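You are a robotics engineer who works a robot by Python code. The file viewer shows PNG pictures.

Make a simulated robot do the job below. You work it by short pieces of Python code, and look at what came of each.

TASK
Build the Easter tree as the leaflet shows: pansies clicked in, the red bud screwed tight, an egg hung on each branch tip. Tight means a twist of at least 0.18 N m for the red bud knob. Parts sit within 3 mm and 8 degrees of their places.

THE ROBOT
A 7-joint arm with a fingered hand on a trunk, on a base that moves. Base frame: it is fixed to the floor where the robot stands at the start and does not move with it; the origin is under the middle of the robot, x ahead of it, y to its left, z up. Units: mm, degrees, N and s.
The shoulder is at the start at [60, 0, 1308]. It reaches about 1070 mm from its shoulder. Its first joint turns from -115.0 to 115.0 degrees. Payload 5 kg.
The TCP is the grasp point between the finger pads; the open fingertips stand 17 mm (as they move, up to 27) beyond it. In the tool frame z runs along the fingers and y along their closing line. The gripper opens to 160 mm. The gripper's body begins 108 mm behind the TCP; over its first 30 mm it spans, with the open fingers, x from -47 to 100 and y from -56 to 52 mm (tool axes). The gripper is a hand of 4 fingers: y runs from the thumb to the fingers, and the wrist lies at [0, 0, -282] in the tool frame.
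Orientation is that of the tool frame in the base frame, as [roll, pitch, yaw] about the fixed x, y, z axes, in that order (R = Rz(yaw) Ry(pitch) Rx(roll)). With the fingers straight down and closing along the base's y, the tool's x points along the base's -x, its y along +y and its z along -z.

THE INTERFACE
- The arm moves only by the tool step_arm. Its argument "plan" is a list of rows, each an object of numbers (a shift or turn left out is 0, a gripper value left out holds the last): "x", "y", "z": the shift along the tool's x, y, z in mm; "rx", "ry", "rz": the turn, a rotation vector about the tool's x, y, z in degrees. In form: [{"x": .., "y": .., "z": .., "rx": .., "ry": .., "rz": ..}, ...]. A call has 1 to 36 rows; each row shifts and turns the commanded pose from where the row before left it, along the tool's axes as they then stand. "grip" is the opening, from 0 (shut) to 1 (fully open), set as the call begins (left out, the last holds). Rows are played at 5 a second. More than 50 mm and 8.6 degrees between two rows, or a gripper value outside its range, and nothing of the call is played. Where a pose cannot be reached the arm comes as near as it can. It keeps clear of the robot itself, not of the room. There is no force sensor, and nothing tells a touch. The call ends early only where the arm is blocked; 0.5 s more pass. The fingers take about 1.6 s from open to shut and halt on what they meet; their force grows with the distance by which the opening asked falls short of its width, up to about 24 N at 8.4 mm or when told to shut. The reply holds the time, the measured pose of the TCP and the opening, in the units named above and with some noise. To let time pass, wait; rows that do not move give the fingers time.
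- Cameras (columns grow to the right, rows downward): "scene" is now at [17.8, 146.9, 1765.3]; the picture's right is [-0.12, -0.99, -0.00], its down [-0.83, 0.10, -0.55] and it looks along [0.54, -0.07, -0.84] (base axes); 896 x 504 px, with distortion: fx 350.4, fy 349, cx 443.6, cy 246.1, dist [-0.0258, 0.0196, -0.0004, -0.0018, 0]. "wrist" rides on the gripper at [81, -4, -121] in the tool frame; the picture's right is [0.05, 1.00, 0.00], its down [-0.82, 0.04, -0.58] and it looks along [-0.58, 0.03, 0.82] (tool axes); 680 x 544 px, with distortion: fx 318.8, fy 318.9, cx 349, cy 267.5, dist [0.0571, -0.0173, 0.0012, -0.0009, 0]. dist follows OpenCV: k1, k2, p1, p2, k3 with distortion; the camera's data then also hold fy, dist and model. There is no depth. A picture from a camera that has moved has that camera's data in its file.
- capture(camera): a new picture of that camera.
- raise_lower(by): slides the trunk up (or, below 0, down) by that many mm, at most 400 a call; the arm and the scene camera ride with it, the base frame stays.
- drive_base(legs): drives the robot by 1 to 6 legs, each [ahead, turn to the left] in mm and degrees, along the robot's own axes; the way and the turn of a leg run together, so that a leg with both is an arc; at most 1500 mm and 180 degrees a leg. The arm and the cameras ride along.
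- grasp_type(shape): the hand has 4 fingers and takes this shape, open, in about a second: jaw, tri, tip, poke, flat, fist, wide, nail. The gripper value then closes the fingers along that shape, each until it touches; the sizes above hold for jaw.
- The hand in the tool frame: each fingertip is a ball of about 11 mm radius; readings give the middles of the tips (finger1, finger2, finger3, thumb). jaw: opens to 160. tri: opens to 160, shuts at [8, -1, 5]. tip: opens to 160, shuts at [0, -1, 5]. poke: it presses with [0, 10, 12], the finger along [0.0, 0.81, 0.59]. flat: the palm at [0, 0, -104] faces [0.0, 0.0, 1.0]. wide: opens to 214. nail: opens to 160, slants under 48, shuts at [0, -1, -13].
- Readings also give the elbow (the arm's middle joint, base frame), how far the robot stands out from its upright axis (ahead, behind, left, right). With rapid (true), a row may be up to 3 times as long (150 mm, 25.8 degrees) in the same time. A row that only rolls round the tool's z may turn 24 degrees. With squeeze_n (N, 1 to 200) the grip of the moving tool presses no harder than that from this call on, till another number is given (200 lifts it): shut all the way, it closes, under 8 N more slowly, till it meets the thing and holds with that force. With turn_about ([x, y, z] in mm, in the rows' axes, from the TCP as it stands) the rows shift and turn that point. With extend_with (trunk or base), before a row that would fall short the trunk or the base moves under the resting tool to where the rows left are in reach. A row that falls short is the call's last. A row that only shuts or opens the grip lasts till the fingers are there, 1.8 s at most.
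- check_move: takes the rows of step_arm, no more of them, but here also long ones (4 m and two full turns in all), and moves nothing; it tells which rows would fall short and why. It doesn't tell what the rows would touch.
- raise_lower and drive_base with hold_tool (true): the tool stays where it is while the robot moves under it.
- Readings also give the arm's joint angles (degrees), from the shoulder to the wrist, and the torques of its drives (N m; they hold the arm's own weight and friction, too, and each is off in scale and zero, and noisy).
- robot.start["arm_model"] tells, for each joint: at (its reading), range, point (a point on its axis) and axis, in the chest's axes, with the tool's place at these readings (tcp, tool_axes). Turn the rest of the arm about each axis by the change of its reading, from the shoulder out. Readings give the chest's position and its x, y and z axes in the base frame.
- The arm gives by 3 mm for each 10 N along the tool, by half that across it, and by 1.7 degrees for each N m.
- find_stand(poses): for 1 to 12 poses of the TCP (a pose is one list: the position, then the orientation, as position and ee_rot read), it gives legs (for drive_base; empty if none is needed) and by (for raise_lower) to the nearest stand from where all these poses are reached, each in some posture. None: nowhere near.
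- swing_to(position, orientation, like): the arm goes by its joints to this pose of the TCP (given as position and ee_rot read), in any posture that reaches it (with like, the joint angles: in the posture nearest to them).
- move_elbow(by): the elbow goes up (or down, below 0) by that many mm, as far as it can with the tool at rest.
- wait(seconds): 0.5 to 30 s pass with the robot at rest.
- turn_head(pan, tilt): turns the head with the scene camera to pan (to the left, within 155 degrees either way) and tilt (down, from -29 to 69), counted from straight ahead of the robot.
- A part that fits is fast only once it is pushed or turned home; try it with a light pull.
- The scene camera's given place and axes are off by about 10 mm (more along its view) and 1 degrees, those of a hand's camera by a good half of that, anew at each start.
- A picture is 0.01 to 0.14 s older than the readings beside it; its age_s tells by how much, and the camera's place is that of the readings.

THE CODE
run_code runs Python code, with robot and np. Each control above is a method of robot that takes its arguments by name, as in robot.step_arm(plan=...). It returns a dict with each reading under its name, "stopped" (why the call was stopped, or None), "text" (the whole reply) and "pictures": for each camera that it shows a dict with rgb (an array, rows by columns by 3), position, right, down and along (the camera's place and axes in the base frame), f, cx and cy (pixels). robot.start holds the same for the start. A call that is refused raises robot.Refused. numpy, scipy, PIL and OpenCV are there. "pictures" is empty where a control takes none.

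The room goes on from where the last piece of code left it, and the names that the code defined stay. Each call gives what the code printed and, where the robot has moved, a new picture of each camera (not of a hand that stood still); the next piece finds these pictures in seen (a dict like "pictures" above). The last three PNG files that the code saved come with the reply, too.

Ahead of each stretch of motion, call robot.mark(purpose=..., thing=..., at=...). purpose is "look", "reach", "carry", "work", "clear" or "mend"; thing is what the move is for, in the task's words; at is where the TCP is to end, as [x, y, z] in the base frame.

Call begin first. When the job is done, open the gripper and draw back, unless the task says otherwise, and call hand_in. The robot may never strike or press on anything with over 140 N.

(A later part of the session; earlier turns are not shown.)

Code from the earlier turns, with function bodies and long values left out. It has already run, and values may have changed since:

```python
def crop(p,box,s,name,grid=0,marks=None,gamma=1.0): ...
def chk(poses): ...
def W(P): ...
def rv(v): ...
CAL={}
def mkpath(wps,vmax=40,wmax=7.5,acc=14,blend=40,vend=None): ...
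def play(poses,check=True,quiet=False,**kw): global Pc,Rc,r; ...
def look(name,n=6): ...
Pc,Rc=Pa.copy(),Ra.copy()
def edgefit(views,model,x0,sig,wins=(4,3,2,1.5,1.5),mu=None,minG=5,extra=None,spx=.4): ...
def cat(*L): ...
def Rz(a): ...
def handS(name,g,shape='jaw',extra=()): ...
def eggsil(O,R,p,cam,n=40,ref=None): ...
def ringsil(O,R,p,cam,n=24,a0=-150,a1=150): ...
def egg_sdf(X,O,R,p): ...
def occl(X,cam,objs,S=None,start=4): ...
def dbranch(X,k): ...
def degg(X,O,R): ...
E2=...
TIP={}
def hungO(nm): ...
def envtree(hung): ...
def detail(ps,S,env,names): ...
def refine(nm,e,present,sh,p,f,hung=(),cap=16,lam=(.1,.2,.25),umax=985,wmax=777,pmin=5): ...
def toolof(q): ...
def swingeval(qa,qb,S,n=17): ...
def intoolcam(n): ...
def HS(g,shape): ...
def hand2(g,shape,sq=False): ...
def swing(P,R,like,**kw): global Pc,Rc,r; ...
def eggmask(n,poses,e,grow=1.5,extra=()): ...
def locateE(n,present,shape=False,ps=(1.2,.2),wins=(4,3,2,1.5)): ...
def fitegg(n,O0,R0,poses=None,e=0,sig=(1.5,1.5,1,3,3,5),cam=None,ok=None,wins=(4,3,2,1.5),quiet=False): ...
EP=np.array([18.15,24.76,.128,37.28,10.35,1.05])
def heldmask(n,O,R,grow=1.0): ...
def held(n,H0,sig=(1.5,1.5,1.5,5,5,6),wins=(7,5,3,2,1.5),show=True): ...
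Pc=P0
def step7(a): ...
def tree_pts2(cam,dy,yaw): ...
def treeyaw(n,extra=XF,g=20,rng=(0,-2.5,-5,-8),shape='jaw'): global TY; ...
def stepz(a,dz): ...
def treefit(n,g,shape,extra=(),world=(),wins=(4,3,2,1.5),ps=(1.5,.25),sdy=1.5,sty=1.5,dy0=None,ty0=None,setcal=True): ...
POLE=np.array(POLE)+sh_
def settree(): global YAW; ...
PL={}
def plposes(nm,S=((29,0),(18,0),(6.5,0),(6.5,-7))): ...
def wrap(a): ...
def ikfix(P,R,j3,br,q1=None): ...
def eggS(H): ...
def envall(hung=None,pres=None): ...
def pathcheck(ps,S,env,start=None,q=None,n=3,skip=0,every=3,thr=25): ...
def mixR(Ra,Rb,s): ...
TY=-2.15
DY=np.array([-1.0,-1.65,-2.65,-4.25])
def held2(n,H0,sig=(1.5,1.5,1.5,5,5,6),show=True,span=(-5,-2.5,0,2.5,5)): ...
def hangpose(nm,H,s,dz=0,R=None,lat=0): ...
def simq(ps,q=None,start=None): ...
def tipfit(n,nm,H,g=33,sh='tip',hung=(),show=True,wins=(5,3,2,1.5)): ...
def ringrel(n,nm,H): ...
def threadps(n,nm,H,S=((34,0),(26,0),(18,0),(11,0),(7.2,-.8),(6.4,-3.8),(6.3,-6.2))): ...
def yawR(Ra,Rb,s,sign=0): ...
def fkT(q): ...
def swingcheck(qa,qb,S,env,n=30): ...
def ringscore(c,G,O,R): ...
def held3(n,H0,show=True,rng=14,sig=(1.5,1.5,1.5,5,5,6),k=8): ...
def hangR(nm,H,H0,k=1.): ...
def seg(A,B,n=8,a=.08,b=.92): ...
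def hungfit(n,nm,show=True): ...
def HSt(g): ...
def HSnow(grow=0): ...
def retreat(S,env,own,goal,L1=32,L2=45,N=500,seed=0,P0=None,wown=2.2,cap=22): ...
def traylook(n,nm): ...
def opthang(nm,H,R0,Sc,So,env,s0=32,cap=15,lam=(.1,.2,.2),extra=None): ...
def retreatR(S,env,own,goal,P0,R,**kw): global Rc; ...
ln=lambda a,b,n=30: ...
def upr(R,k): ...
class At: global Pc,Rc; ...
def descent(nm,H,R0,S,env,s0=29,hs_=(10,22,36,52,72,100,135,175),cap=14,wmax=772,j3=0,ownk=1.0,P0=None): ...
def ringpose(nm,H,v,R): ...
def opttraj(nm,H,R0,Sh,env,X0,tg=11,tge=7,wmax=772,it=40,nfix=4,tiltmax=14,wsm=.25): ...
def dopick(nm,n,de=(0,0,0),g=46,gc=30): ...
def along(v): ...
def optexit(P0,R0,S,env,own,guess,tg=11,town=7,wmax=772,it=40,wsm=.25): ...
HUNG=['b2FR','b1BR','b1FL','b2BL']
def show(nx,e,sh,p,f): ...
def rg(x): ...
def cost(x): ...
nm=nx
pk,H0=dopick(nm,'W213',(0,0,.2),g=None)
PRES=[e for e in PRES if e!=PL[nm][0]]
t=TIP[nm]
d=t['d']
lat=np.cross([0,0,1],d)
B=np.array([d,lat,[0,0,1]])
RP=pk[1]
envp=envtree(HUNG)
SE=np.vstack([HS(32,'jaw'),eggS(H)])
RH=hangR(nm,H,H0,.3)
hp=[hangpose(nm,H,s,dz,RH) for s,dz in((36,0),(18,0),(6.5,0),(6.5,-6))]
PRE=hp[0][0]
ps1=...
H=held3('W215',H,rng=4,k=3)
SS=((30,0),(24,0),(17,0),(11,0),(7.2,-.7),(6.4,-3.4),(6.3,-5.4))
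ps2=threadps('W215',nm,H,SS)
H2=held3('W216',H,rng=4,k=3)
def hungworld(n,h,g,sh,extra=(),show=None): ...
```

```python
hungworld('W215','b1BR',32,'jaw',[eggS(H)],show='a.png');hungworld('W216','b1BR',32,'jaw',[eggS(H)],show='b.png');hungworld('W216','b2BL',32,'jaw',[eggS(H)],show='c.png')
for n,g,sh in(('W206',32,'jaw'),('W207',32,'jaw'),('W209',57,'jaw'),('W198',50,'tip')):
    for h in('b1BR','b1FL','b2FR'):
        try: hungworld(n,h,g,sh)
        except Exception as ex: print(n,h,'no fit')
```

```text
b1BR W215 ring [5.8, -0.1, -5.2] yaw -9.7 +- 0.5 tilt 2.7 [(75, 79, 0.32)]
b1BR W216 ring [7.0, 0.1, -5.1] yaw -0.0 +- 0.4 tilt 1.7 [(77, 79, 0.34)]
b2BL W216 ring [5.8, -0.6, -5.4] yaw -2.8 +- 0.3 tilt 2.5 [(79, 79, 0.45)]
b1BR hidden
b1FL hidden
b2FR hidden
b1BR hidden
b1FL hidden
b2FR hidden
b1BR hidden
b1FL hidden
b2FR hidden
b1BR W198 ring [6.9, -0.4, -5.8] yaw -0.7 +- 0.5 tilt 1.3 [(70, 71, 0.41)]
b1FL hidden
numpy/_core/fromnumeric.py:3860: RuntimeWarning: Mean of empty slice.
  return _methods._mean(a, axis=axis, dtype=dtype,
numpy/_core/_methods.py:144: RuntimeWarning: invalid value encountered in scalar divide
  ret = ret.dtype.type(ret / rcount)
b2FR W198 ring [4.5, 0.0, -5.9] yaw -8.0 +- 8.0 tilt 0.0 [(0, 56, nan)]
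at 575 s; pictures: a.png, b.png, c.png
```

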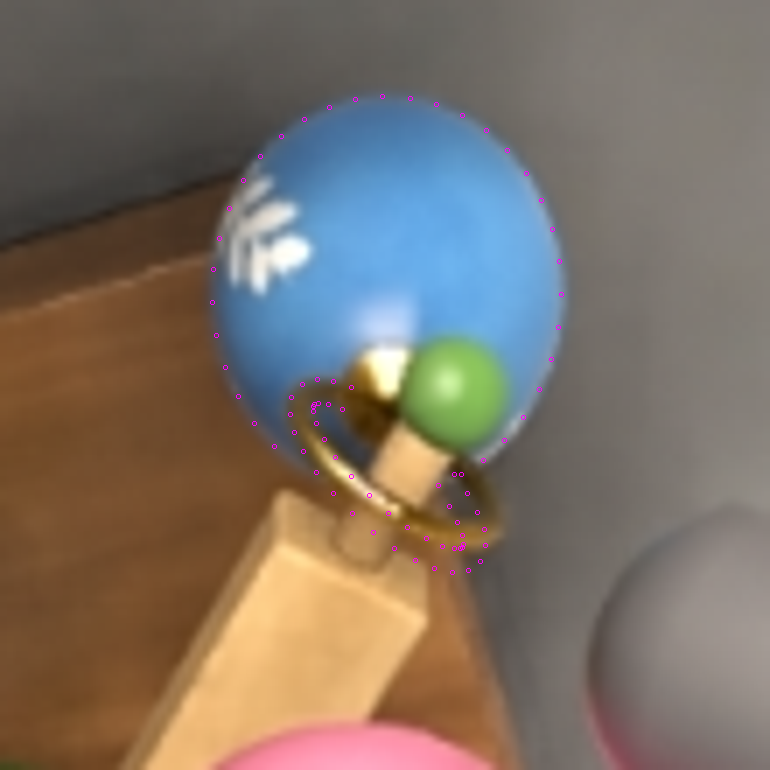

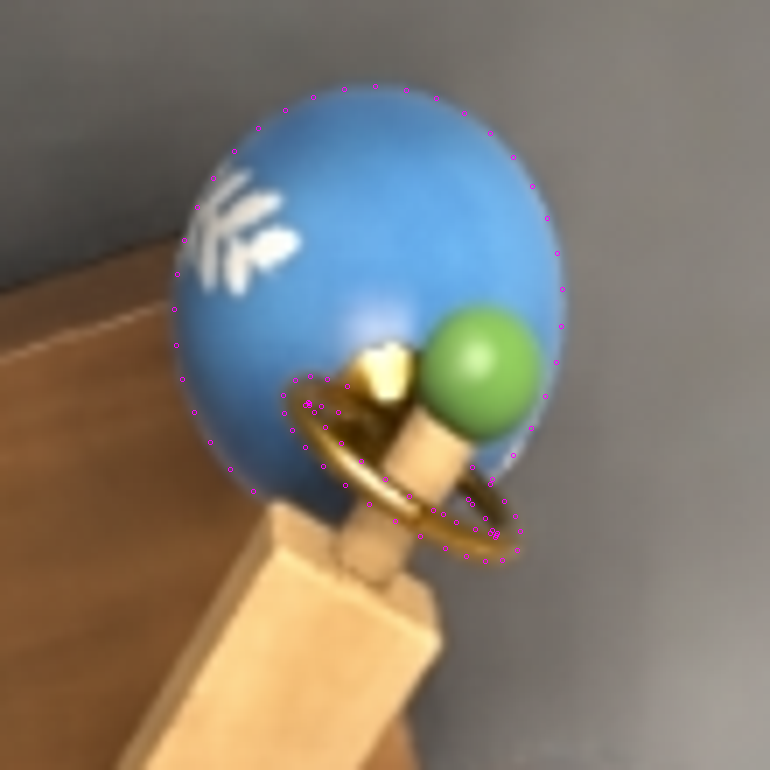

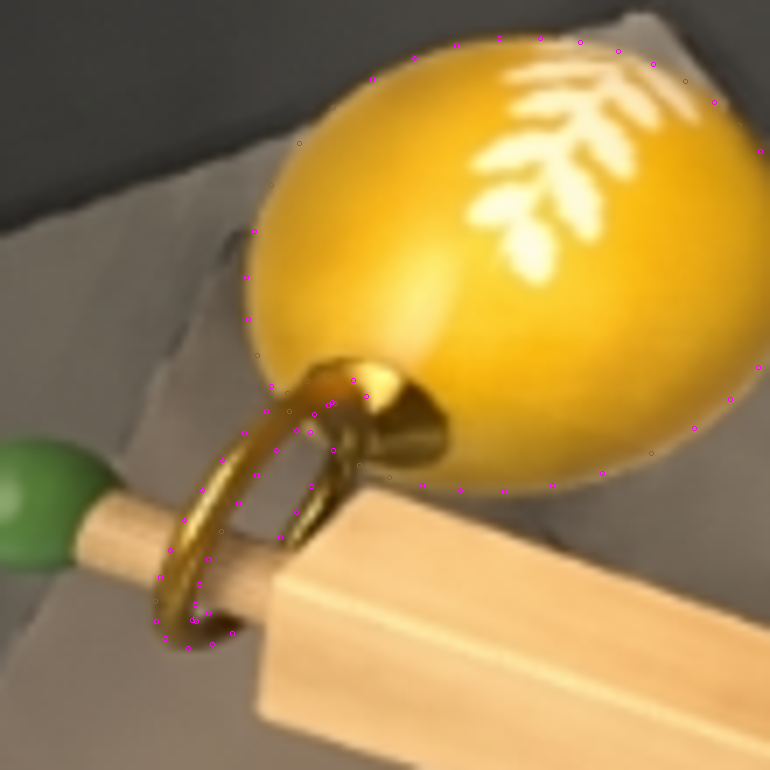

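```python
robot.mark(purpose='clear',thing='pink egg',at=W(Pc))
play([(Pc+[0,0,-.3],Rc),(Pc+[0,0,-.3],Rc)],grip=48/160,check=False)
look('W217');HUNG=HUNG+[nm]
x=tipfit('W217',nm,None,g=48,sh='jaw',hung=HUNG,show=False);hungfit('W217',nm)
envr=envtree(HUNG);Pt=CAL['W217']['tool'][0];S=HSnow()
a,b=retreat(S,envr,'e'+nm,np.array([760,-400,1050.]),P0=Pt,L1=32,L2=45,N=500)
nx='b4BL';pk,hs=plposes(nx);RP=pk[1];HOV=pk[0]+[0,0,58]
ps0=mkpath([(Pc+a,Rc,14),(Pc+b,Rc,25),((770,-400,1020),yawR(Rc,RP,.5),150),(HOV+[10,30,50],RP,40),(HOV,RP)],vmax=46,wmax=8,acc=12,vend=10)
q=pathcheck(ps0,S,envall(),every=4,thr=40);print(chk(ps0[::2]))
```

```text
t 576.0 2 rows; cmd [879.4 -11.5 990.5] err [-0.6  0.1  0.6] [-0.03, -0.24, 0.32] open 47.7 q [2.1, 50.4, 22.0, 89.4, -33.9, 55.0, 128.7] tips [-0.3, 34.1, 6.0] [0.6, -35.4, 4.1]
W217 [0.13, 1.14, 0.69, 0.06, -0.06, -0.01, -1.89] branch [-2.99, -3.45, -4.42, -5.9] [(214, 272, 0.32)] tool-cmd [-0.   1.4  1.2]
  held O [ 0.9 -0.2  9.1] ring [ -1.8  -0.2 -28.1] axis [0.895, 0.441, -0.065] [(78, 83, 0.19)] [0.17, 0.05, 0.28, 0.1, 0.21, 0.48] turn [ 0.1 -0.  -1.6]
  hung ring [5.56, 0.82, -5.27] up [0.0, -0.0, 1.0] axis [1.0, 0.03, -0.0]
retreat [ 13. -13.  26.] [ 28. -43.  56.] {'trunk': 18.5, 'b3': 15.8, 'eb3BR': 7.2}
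23 rows; near: {'trunk': (16.1, 0), 'b2': (36.3, 0), 'b3': (12.4, 3), 'b4': (25.6, 0), 'eb3BR': (5.2, 0), 'g21': (18.2, 22)}
    (0, [3, 50, 22, 89, -34, 56, 128], 613)
    (4, [15, 45, 25, 92, -36, 60, 107], 596)
    (8, [37, 41, 30, 105, -40, 52, 68], 538)
    (12, [59, 44, 33, 106, -48, 50, 24], 534)
    (16, [75, 53, 35, 97, -55, 52, -21], 575)
    (20, [83, 66, 35, 81, -60, 55, -55], 642)
    (22, [82, 68, 34, 79, -60, 55, -57], 653)
every row is in reach
at 576 s; pictures: scene, wrist, b.png
```

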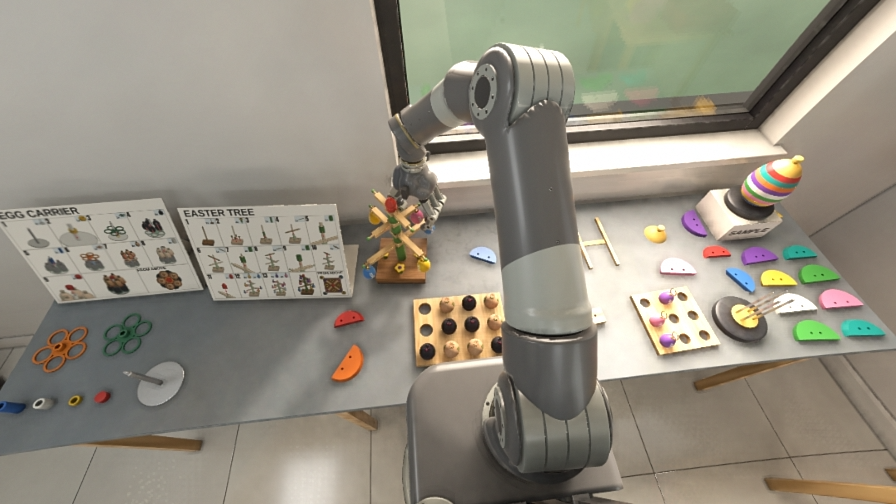

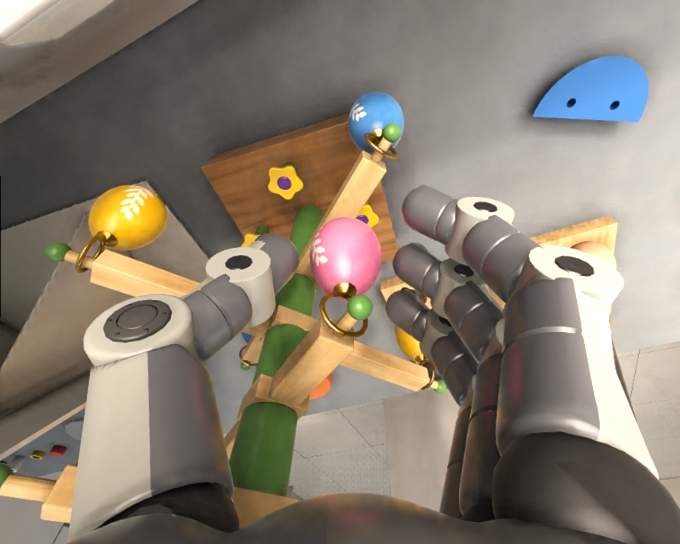

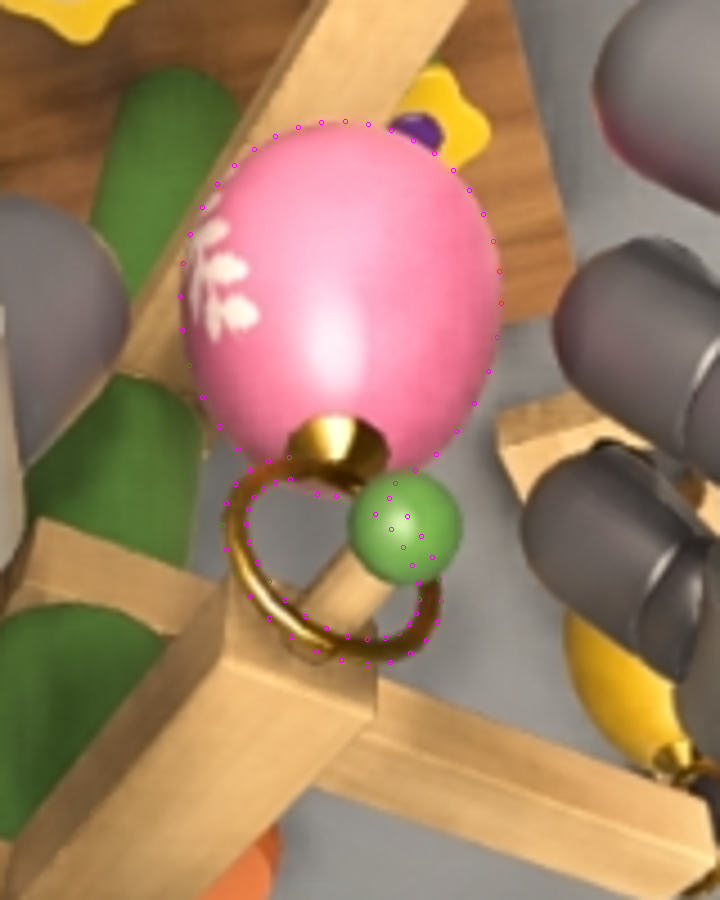

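```python
ps0=mkpath([(Pc+a,Rc,14),(Pc+b*1.2,Rc,25),((770,-400,1030),yawR(Rc,RP,.5),150),(HOV+[10,30,50],RP,40),(HOV,RP)],vmax=46,wmax=8,acc=12,vend=10)
q=pathcheck(ps0,S,envall(),every=40,thr=40)
robot.mark(purpose='reach',thing='purple egg',at=W(pk[0]))
play(ps0);nm=nx
He=traylook('W218',nm)
```

```text
23 rows; near: {'trunk': (16.1, 0), 'b2': (36.3, 0), 'b3': (15.1, 1), 'b4': (25.6, 0), 'eb3BR': (5.2, 0), 'g21': (18.2, 22)}
    (0, [3, 50, 22, 89, -34, 56, 128], 613)
    (22, [82, 68, 34, 79, -60, 55, -57], 653)
t 581.0 23 rows; cmd [ 618.3 -720.9  893.5] err [ 3.1 -2.   0.8] [-0.0, 0.0, -0.02] open 47.9 q [82.3, 68.1, 34.3, 78.5, -60.1, 55.4, -56.4] tips [-0.3, 34.1, 6.0] [-0.3, -36.9, 4.3]
W218 cam [1.35, 0.4, 0.26, 0.01, 0.1, 0.0] [0.06, 0.06, 0.1] [(230, 234, 0.31)] tool-cmd [ 3.1 -0.9  1.2] [-0.05, 0.18, -0.03]
  egg [-0.27, 0.16, -0.02, 0.29, 0.42, -0.21] [0.08, 0.22, 0.45, 0.18, 0.13, 0.43] [(76, 76, 0.13)]
at 581 s; pictures: scene, wrist, a.png, b.png
```

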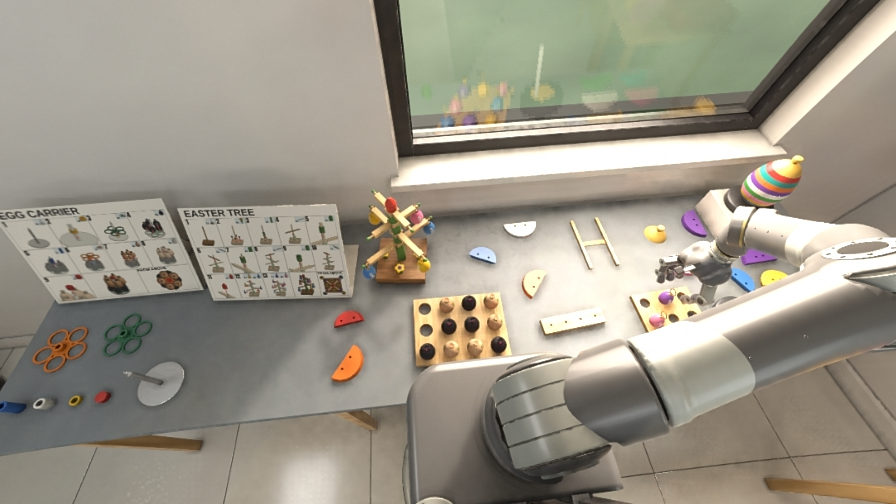

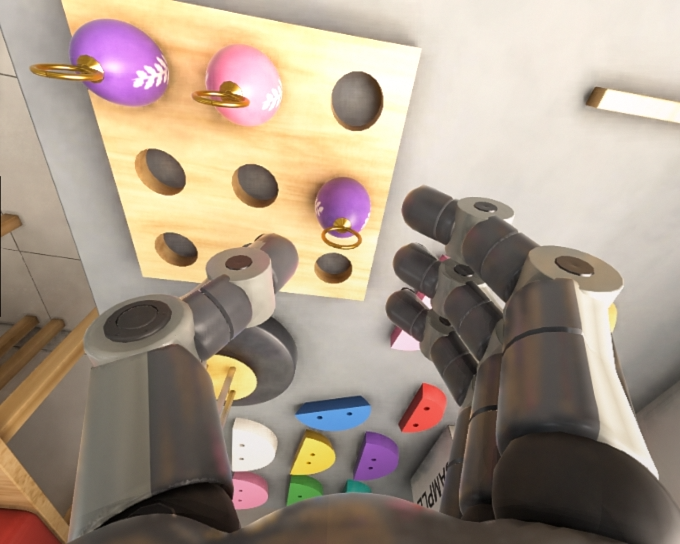

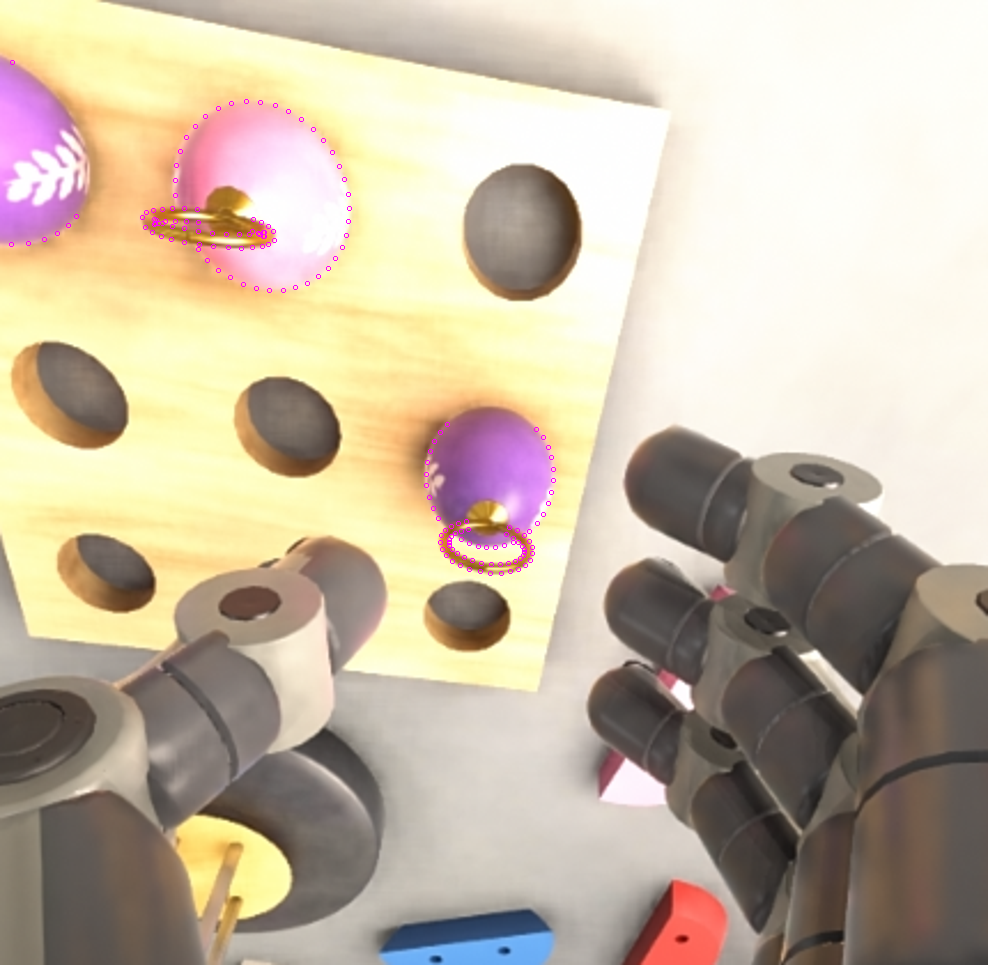

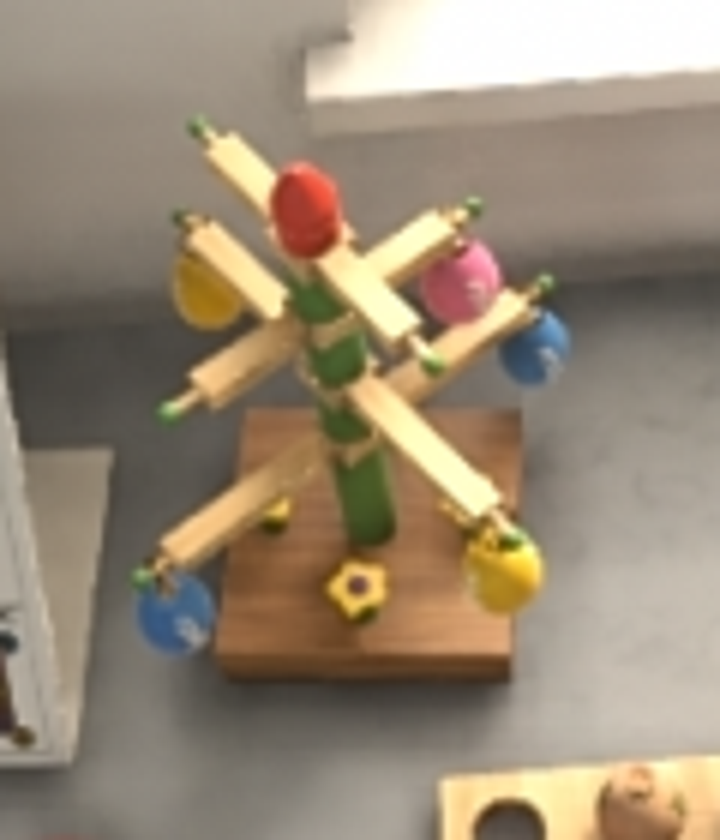

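```python
pk,H0=dopick(nm,'W218',(0,0,0),g=None)
look('W219');print(H0[0],H0[0]+H0[1][:,2]*EP[3]);H=held3('W219',H0,rng=10)
PRES=[e for e in PRES if e!=PL[nm][0]];t=TIP[nm];d=t['d'];lat=np.cross([0,0,1],d);B=np.array([d,lat,[0,0,1]]);RP=pk[1];envp=envtree(HUNG)
RH=hangR(nm,H,H0,.7);hp=[hangpose(nm,H,s,dz,RH) for s,dz in((36,0),(18,0),(6.5,0),(6.5,-6))];print(detail(hp,HS(32,'jaw'),envp,0),np.round(B@RH@H[1],2).tolist())
PRE=hp[0][0];SE=np.vstack([HS(32,'jaw'),eggS(H)]);print(PRE)
ps1=mkpath([(Pc+[0,0,90],RP,40),((760,-380,1100),yawR(RP,RH,.5),150),((915,30,1165),yawR(RP,RH,.95),50),(PRE+d*14+[0,0,95],RH,30),(PRE+d*14+[0,0,20],RH,15),(PRE,RH)],vmax=45,wmax=8,vend=6)
q=pathcheck(ps1,SE,envall(),skip=1,every=4,thr=40);print(chk(ps1[::2]+hp[2:]))
```

```text
t 582.5 6 rows; cmd [ 615.2 -720.   834.3] err [ 0.5 -0.6  1.6] [-0.1, -0.01, -0.02] open 47.9 q [80.7, 73.9, 31.7, 75.4, -60.5, 51.1, -54.9] tips [-0.3, 34.1, 6.0] [-0.3, -36.9, 4.3]
t 584.0 1 rows; cmd [ 615.2 -720.   834.3] err [ 0.4 -1.   1.7] [-0.1, -0.01, -0.02] open 32.3 q [80.8, 73.9, 31.7, 75.4, -60.5, 51.0, -54.8] tips [-0.3, 27.8, 5.6] [0.3, -27.4, 4.5]
[[29.8, 26.3, 5.9], [-0.3, 27.8, 5.6], [-29.3, 26.0, 5.9], [0.3, -27.4, 4.5]]
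[0.  0.2 8. ] [  0.    0.2 -29.3]
  held O [0.5 0.9 7.7] ring [  0.8  -0.3 -29.6] axis [0.996, 0.087, 0.003] [(75, 75, 0.26)] [0.17, 0.07, 0.27, 0.12, 0.18, 0.45] turn [-1.9 -0.3 -0. ]
[(14.8, 'b4', 'pose2', [0, -39, -17, 17]), (23.8, 'b3', 'pose3', [-30, 24, 6, 11])] [[0.0, 1.0, 0.0], [-1.0, 0.0, 0.01], [0.01, -0.0, 1.0]]
[ 921.6  108.1 1043.5]
30 rows; near: {'table': (17.5, 1), 'tray': (4.6, 1), 'g10': (38.6, 1), 'wall': (28.6, 25), 'b4': (9.2, 26), 'leaf': (32.7, 29), 'b2': (27.8, 29), 'eb2BL': (30.4, 29)}
    (0, [81, 73, 32, 76, -60, 51, -55], 663)
    (4, [81, 58, 36, 91, -57, 54, -44], 603)
    (8, [72, 43, 40, 106, -51, 53, -16], 531)
    (12, [58, 34, 44, 110, -45, 57, 9], 509)
    (16, [38, 33, 44, 104, -44, 63, 35], 539)
    (20, [15, 41, 41, 87, -48, 75, 55], 620)
    (24, [-4, 54, 37, 67, -53, 81, 67], 693)
    (28, [-3, 57, 36, 72, -53, 72, 73], 676)
    (29, [-2, 57, 36, 73, -53, 71, 73], 674)
every row is in reach
at 584 s; pictures: scene, wrist, b.png
```

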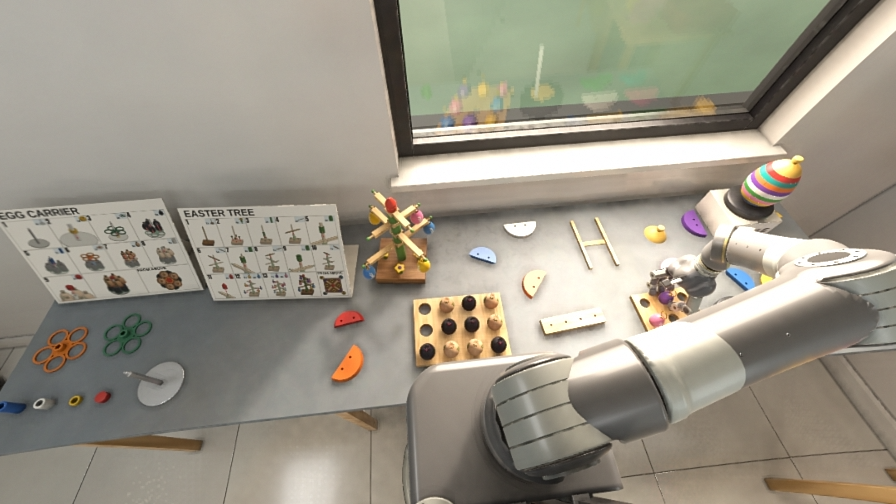

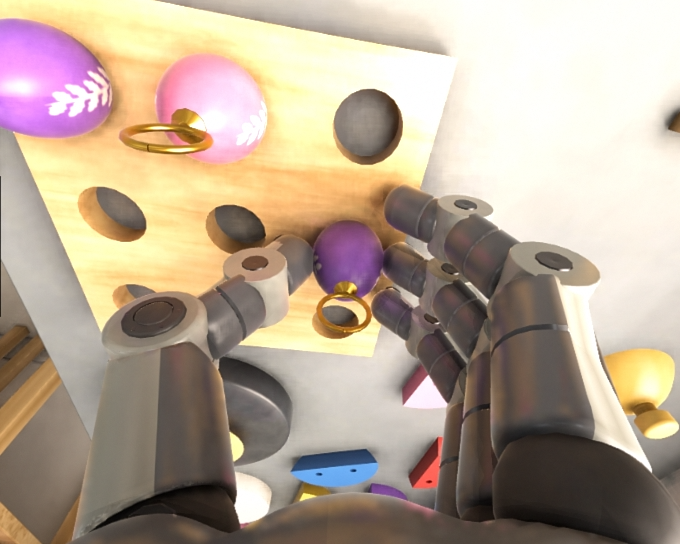

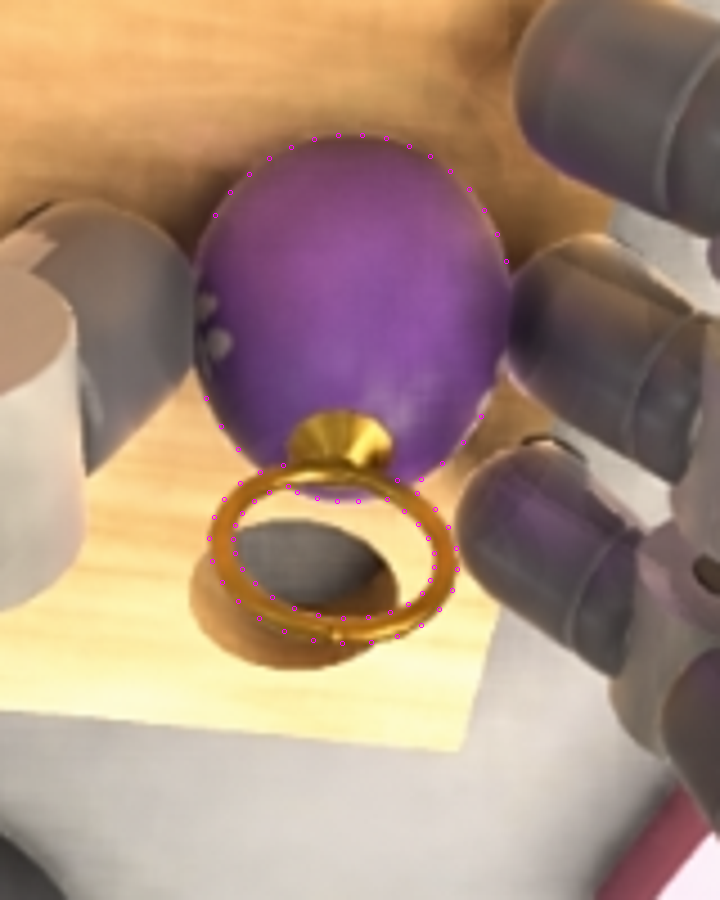

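```python
ps1=mkpath([(Pc+[0,0,90],RP,40),((760,-380,1100),yawR(RP,RH,.5),150),((918,30,1165),yawR(RP,RH,.95),50),(PRE+d*16+[0,0,100],RH,30),(PRE+d*18+[0,0,20],RH,15),(PRE,RH)],vmax=45,wmax=8,vend=5)
q=pathcheck(ps1,SE,envall(),skip=1,every=40,thr=40)
robot.mark(purpose='carry',thing='purple egg',at=W(hp[-1][0]))
play(ps1)
look('W220');H=held3('W220',H,rng=4,k=3);x=tipfit('W220',nm,H,g=32,sh='jaw',hung=HUNG)
```

```text
31 rows; near: {'table': (17.5, 1), 'tray': (4.6, 1), 'g10': (38.6, 1), 'wall': (25.7, 26), 'b4': (11.9, 26), 'leaf': (32.7, 30), 'b2': (27.8, 30), 'eb2BL': (30.4, 30)}
    (0, [81, 73, 32, 76, -60, 51, -55], 663)
    (30, [-2, 57, 36, 73, -53, 71, 73], 674)
t 590.9 31 rows; cmd [ 921.6  108.1 1043.5] err [-0.3 -0.3 -1.4] [0.05, -0.42, 0.4] open 31.4 q [-1.7, 57.3, 36.9, 73.4, -53.6, 70.5, 73.7] tips [-0.3, 27.8, 5.6] [0.5, -26.8, 3.6]
  held O [0.1 1.6 8.4] ring [ -0.1   0.4 -28.8] axis [0.997, 0.08, -0.007] [(76, 76, 0.23)] [0.17, 0.07, 0.27, 0.12, 0.19, 0.45] turn [ 0.1  0.6 -0.4]
W220 [-0.31, 0.98, 0.57, -0.13, 0.08, -0.01, -1.92] branch [-2.91, -3.58, -4.49, -5.5] [(152, 188, 0.28)] tool-cmd [-0.3  0.7 -0.1]
  ring (s,lat,dz) [35.3 -0.1 -0.8] axis [1. 0. 0.] egg up [-0.  0.  1.]
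at 591 s; pictures: scene, wrist, b.png, a.png
```

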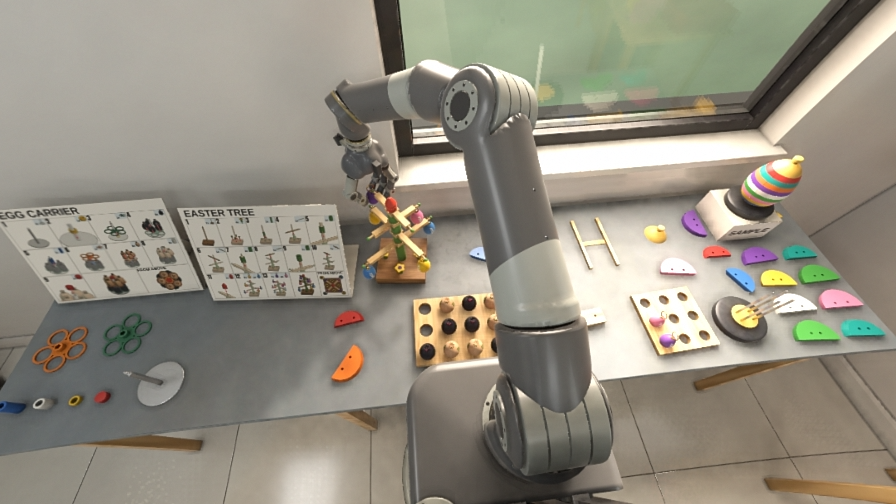

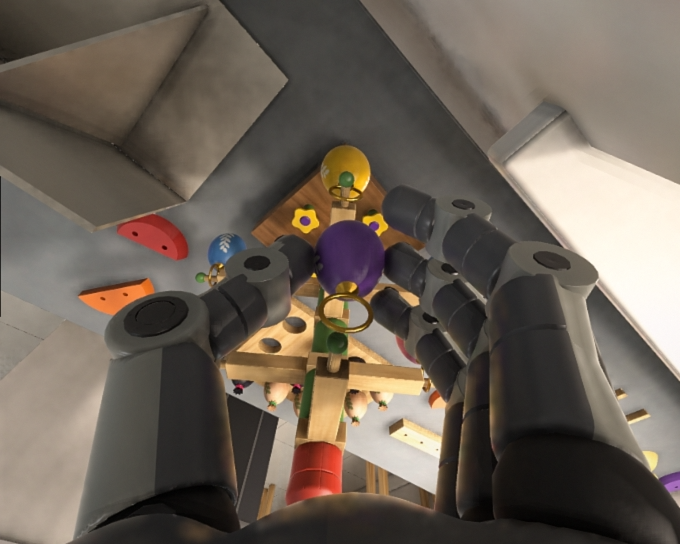

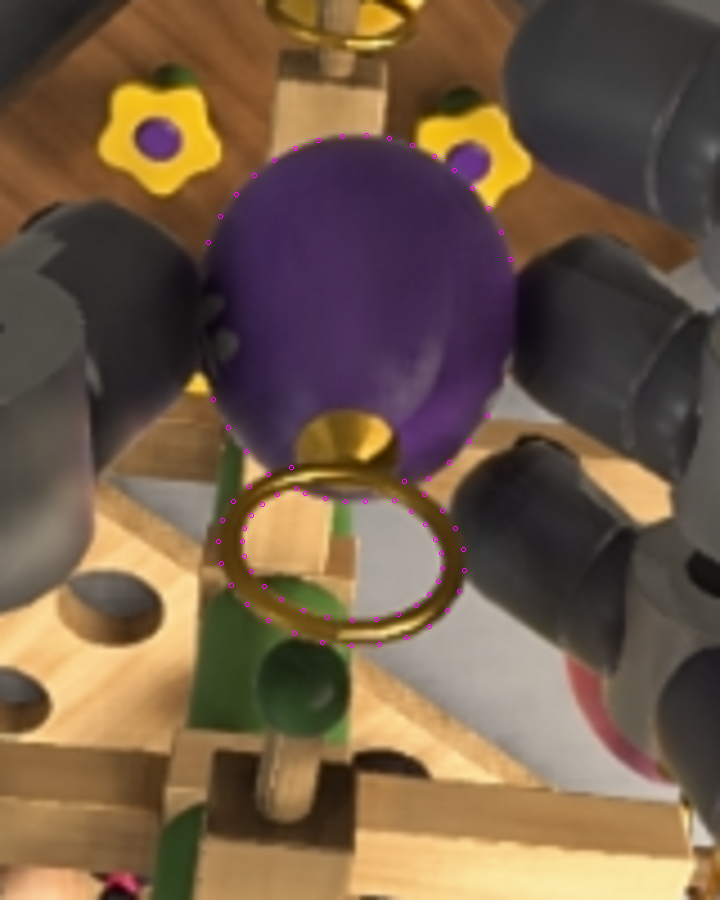

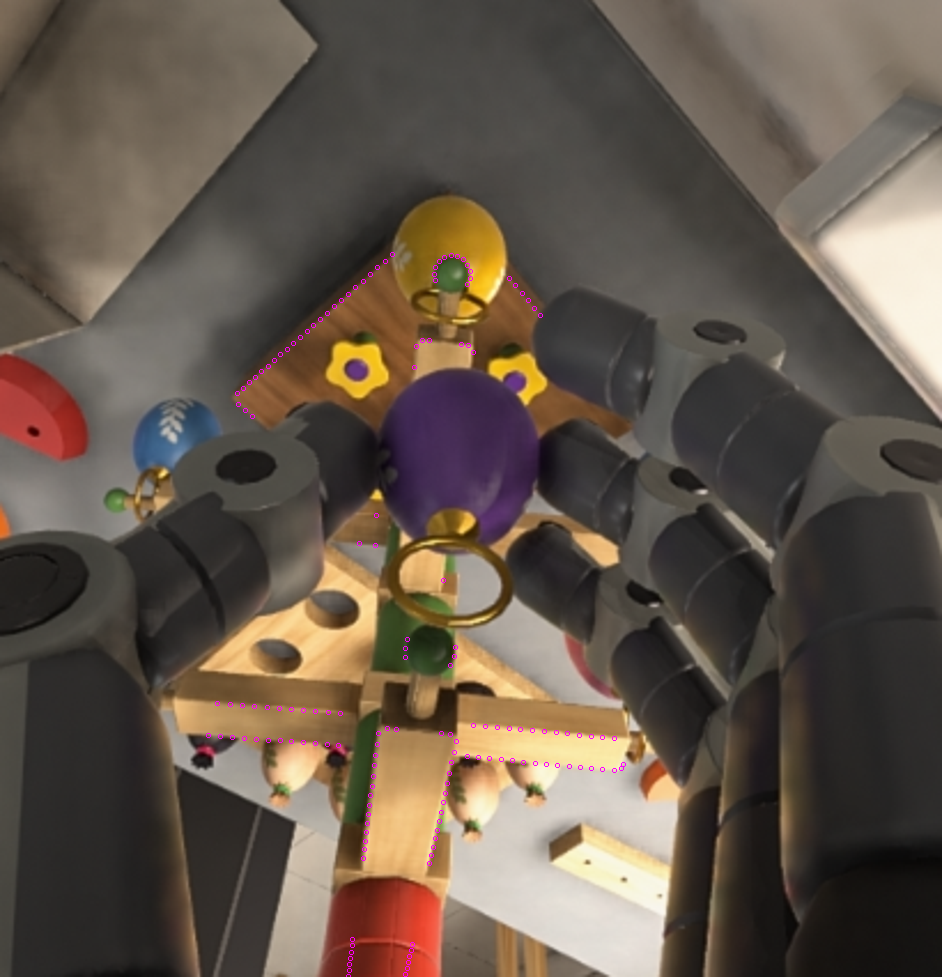

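```python
def tiplat(x,nm): t=TIP[nm];return np.radians(x[6]+x[7+t['k']]-TY-DY[t['k']])*(t['e']+12)
dl_=tiplat(x,nm);print(dl_)
ps2=[(P+lat*dl_*.7,R) for P,R in threadps('W220',nm,H,SS)];play(ps2)
look('W221');H2=held3('W221',H,rng=4,k=3);x=tipfit('W221',nm,H2,g=32,sh='jaw',hung=HUNG,show=False);print(tiplat(x,nm))
```

```text
1.2651407969598356
t 592.6 7 rows; cmd [ 897.    92.6 1039. ] err [ 0.4 -0.6 -0.6] [0.05, -0.42, 0.4] open 31.4 q [0.8, 54.2, 37.2, 81.0, -52.4, 66.0, 76.8] tips [-0.3, 27.8, 5.6] [0.5, -26.8, 3.6]
  held O [0.2 1.6 8.1] ring [  0.2   0.3 -29.1] axis [0.997, 0.079, -0.001] [(72, 75, 0.43)] [0.21, 0.08, 0.33, 0.13, 0.23, 0.51] turn [-0.1 -0.3 -0.1]
W221 [0.31, 1.05, 0.17, -0.06, 0.09, -0.01, -2.01] branch [-2.97, -3.71, -4.56, -5.78] [(178, 210, 0.31)] tool-cmd [ 0.4  0.5 -0. ]
  ring (s,lat,dz) [ 7.1  0.5 -5. ] axis [1. 0. 0.] egg up [-0.  0.  1.]
0.8678158755655829
at 593 s; pictures: scene, wrist, b.png
```

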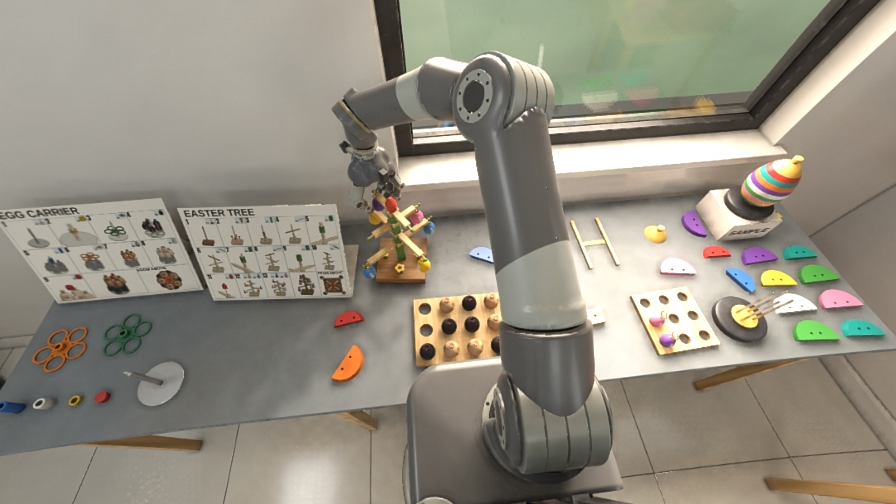

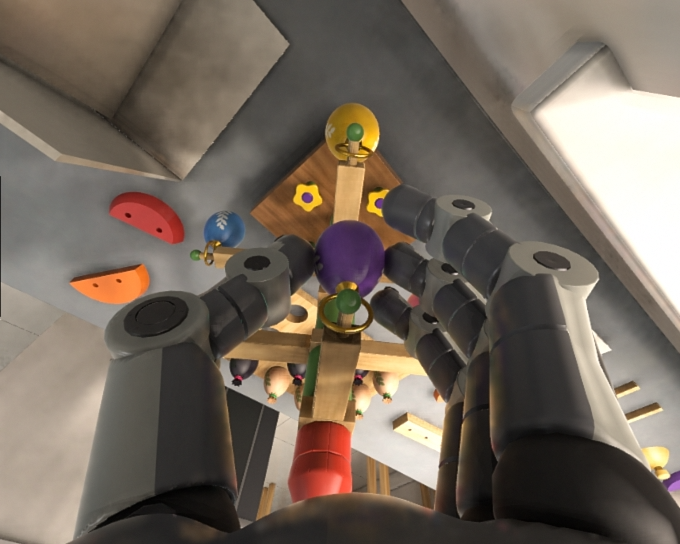

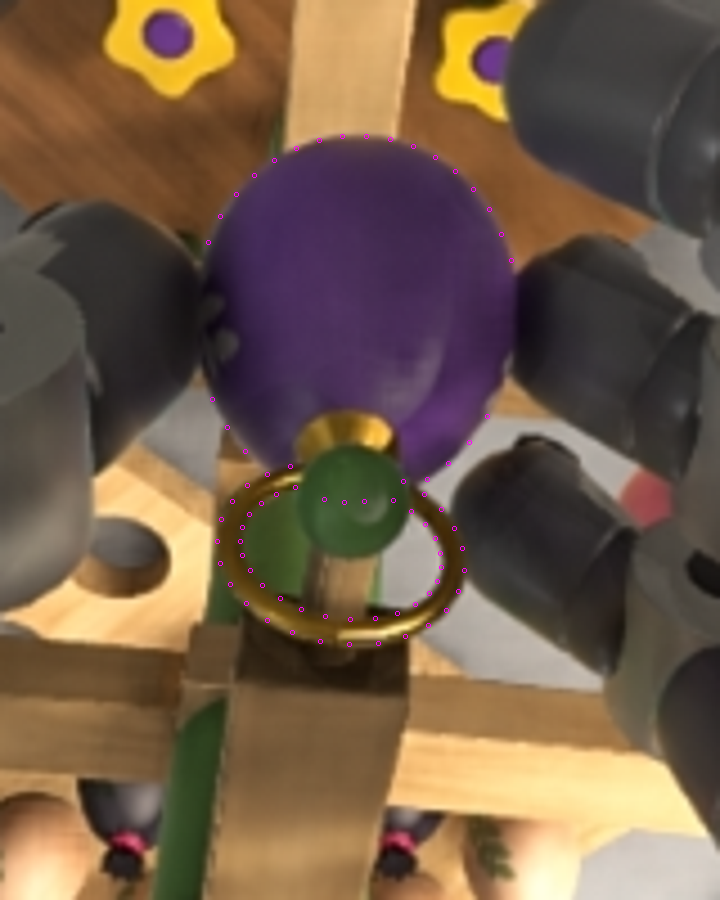

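```python
robot.mark(purpose='clear',thing='purple egg',at=W(Pc))
play([(Pc+[0,0,-.4],Rc),(Pc+[0,0,-.4],Rc)],grip=46/160,check=False)
look('W222');HUNG=HUNG+[nm]
x=tipfit('W222',nm,None,g=46,sh='jaw',hung=HUNG,show=False);hungfit('W222',nm)
for h in('b1FL','b2BL'): hungworld('W222',h,46,'jaw',show='a.png' if h=='b1FL' else None)
envr=envtree(HUNG);Pt=CAL['W222']['tool'][0];S=HSnow()
a,b=retreat(S,envr,'e'+nm,np.array([915,30,1300.]),P0=Pt,L1=32,L2=55,N=500)
nx='b3FL';pk,hs=plposes(nx);RP=pk[1];HOV=pk[0]+[0,0,58]
ps0=mkpath([(Pc+a,Rc,14),(Pc+b,Rc,25),((905,20,1168),yawR(Rc,RP,.06),50),((730,-350,1090),yawR(Rc,RP,.55),150),(HOV+[15,30,50],RP,40),(HOV,RP)],vmax=46,wmax=8,acc=12,vend=10)
q=pathcheck(ps0,S,envall(),every=4,thr=40);print(chk(ps0[::2]))
```

```text
t 594.0 2 rows; cmd [ 897.    92.6 1038.6] err [ 0.1 -0.5  0.1] [0.05, -0.42, 0.4] open 45.9 q [0.8, 54.1, 37.2, 81.1, -52.4, 65.9, 76.8] tips [0.7, 33.5, 7.1] [0.0, -34.3, 4.0]
W222 [0.28, 0.82, 0.39, 0.04, 0.11, -0.0, -2.05] branch [-2.97, -3.81, -4.39, -6.03] [(187, 225, 0.28)] tool-cmd [0.2 0.4 0.6]
  held O [0.3 1.2 8.6] ring [  0.4   0.2 -28.7] axis [0.998, 0.062, 0.001] [(82, 84, 0.32)] [0.17, 0.06, 0.27, 0.1, 0.19, 0.47] turn [-0.2  0.2 -1.7]
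  hung ring [7.01, 0.58, -5.18] up [-0.0, 0.0, 1.0] axis [1.0, 0.03, 0.0]
b1FL W222 ring [7.9, 1.2, -5.9] yaw -2.5 +- 1.5 tilt 2.5 [(55, 55, 0.24)]
b2BL W222 ring [6.2, -0.5, -4.9] yaw -2.5 +- 0.3 tilt 2.3 [(82, 82, 0.36)]
retreat [19.  5. 26.] [37. 18. 76.] {'b4': 13.9, 'eb4BL': 6.3}
27 rows; near: {'trunk': (30.6, 6), 'b3': (29.2, 0), 'b4': (13.8, 2), 'eb3BR': (38.2, 0), 'eb4BL': (3.6, 0), 'wall': (33.3, 3), 'g10': (20.1, 26), 'g00': (23.5, 26)}
    (0, [1, 54, 37, 80, -52, 67, 76], 650)
    (4, [4, 48, 39, 76, -52, 79, 63], 664)
    (8, [27, 35, 45, 100, -48, 67, 42], 560)
    (12, [51, 29, 48, 116, -47, 54, 15], 478)
    (16, [71, 33, 46, 122, -53, 44, -15], 445)
    (20, [85, 43, 40, 118, -64, 38, -44], 471)
    (24, [92, 57, 35, 106, -69, 36, -67], 534)
    (26, [92, 59, 34, 103, -70, 35, -68], 545)
every row is in reach
at 594 s; pictures: scene, wrist, b.png, a.png
```

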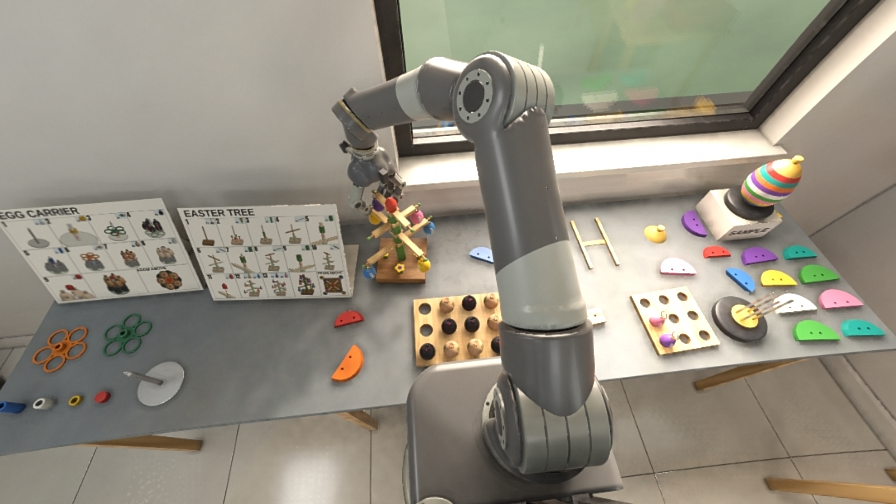

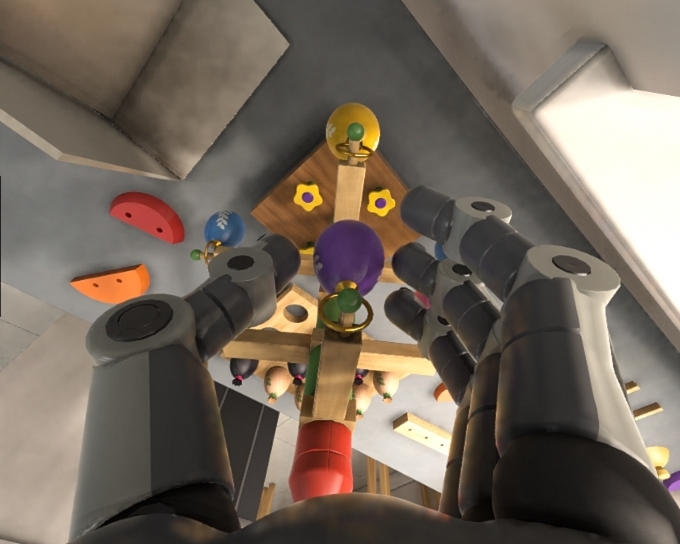

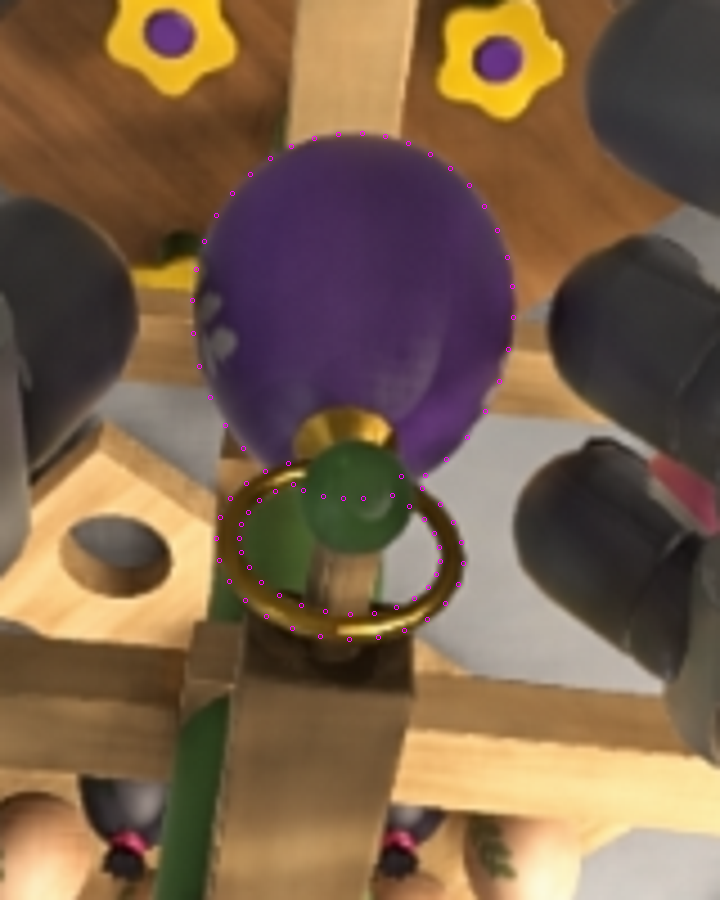

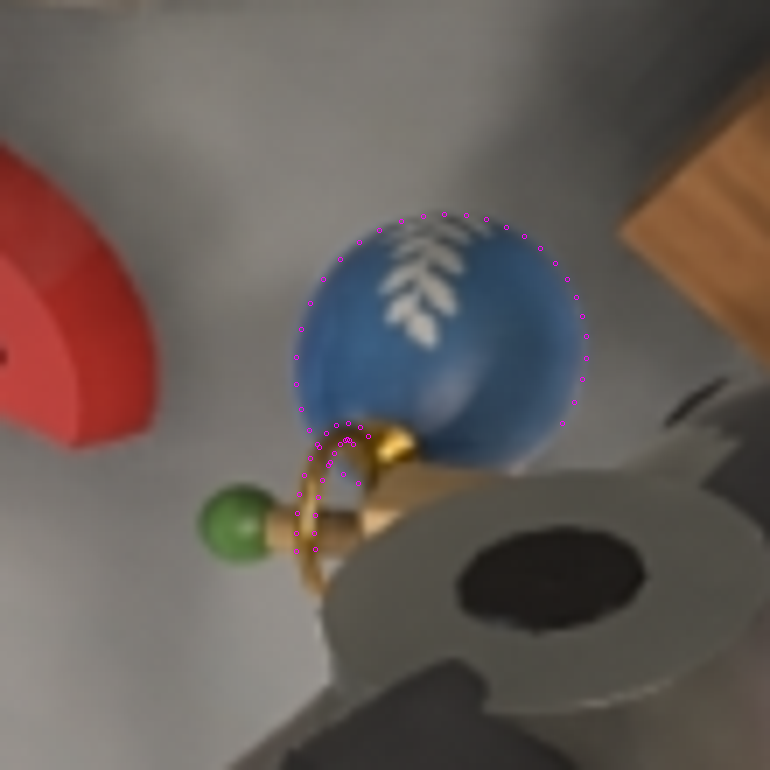

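```python
a2=a+lat*3
ps0=mkpath([(Pc+a2,Rc,14),(Pc+b+[0,0,8],Rc,25),((912,20,1172),yawR(Rc,RP,.06),50),((730,-350,1090),yawR(Rc,RP,.55),150),(HOV+[15,30,50],RP,40),(HOV,RP)],vmax=46,wmax=8,acc=12,vend=10)
q=pathcheck(ps0,S,envall(),every=40,thr=40)
robot.mark(purpose='reach',thing='pink egg',at=W(pk[0]))
play(ps0);nm=nx
He=traylook('W223',nm)
```

```text
27 rows; near: {'trunk': (33.3, 0), 'b3': (29.2, 0), 'b4': (15.6, 2), 'eb3BR': (38.3, 0), 'eb4BL': (3.4, 0), 'wall': (31.8, 3), 'g10': (20.1, 26), 'g00': (23.5, 26)}
    (0, [0, 54, 37, 80, -52, 67, 76], 650)
    (26, [92, 59, 34, 103, -70, 35, -68], 545)
t 599.8 27 rows; cmd [ 554.5 -664.3  895.3] err [1.4 0.2 0.1] [-0.06, -0.18, -0.09] open 46.0 q [91.9, 58.7, 34.1, 103.7, -69.5, 34.6, -67.6] tips [0.7, 33.5, 7.1] [0.0, -34.3, 4.0]
W223 cam [0.81, 0.29, 0.31, -0.11, -0.29, 0.16] [0.07, 0.11, 0.14] [(148, 149, 0.17)] tool-cmd [1.7 0.4 0.6] [-0.19, -0.45, 0.14]
  egg [0.04, -0.15, -0.81, 0.47, 0.61, -0.27] [0.21, 0.22, 0.46, 0.19, 0.2, 0.4] [(72, 73, 0.22)]
at 600 s; pictures: scene, wrist, a.png, b.png
```

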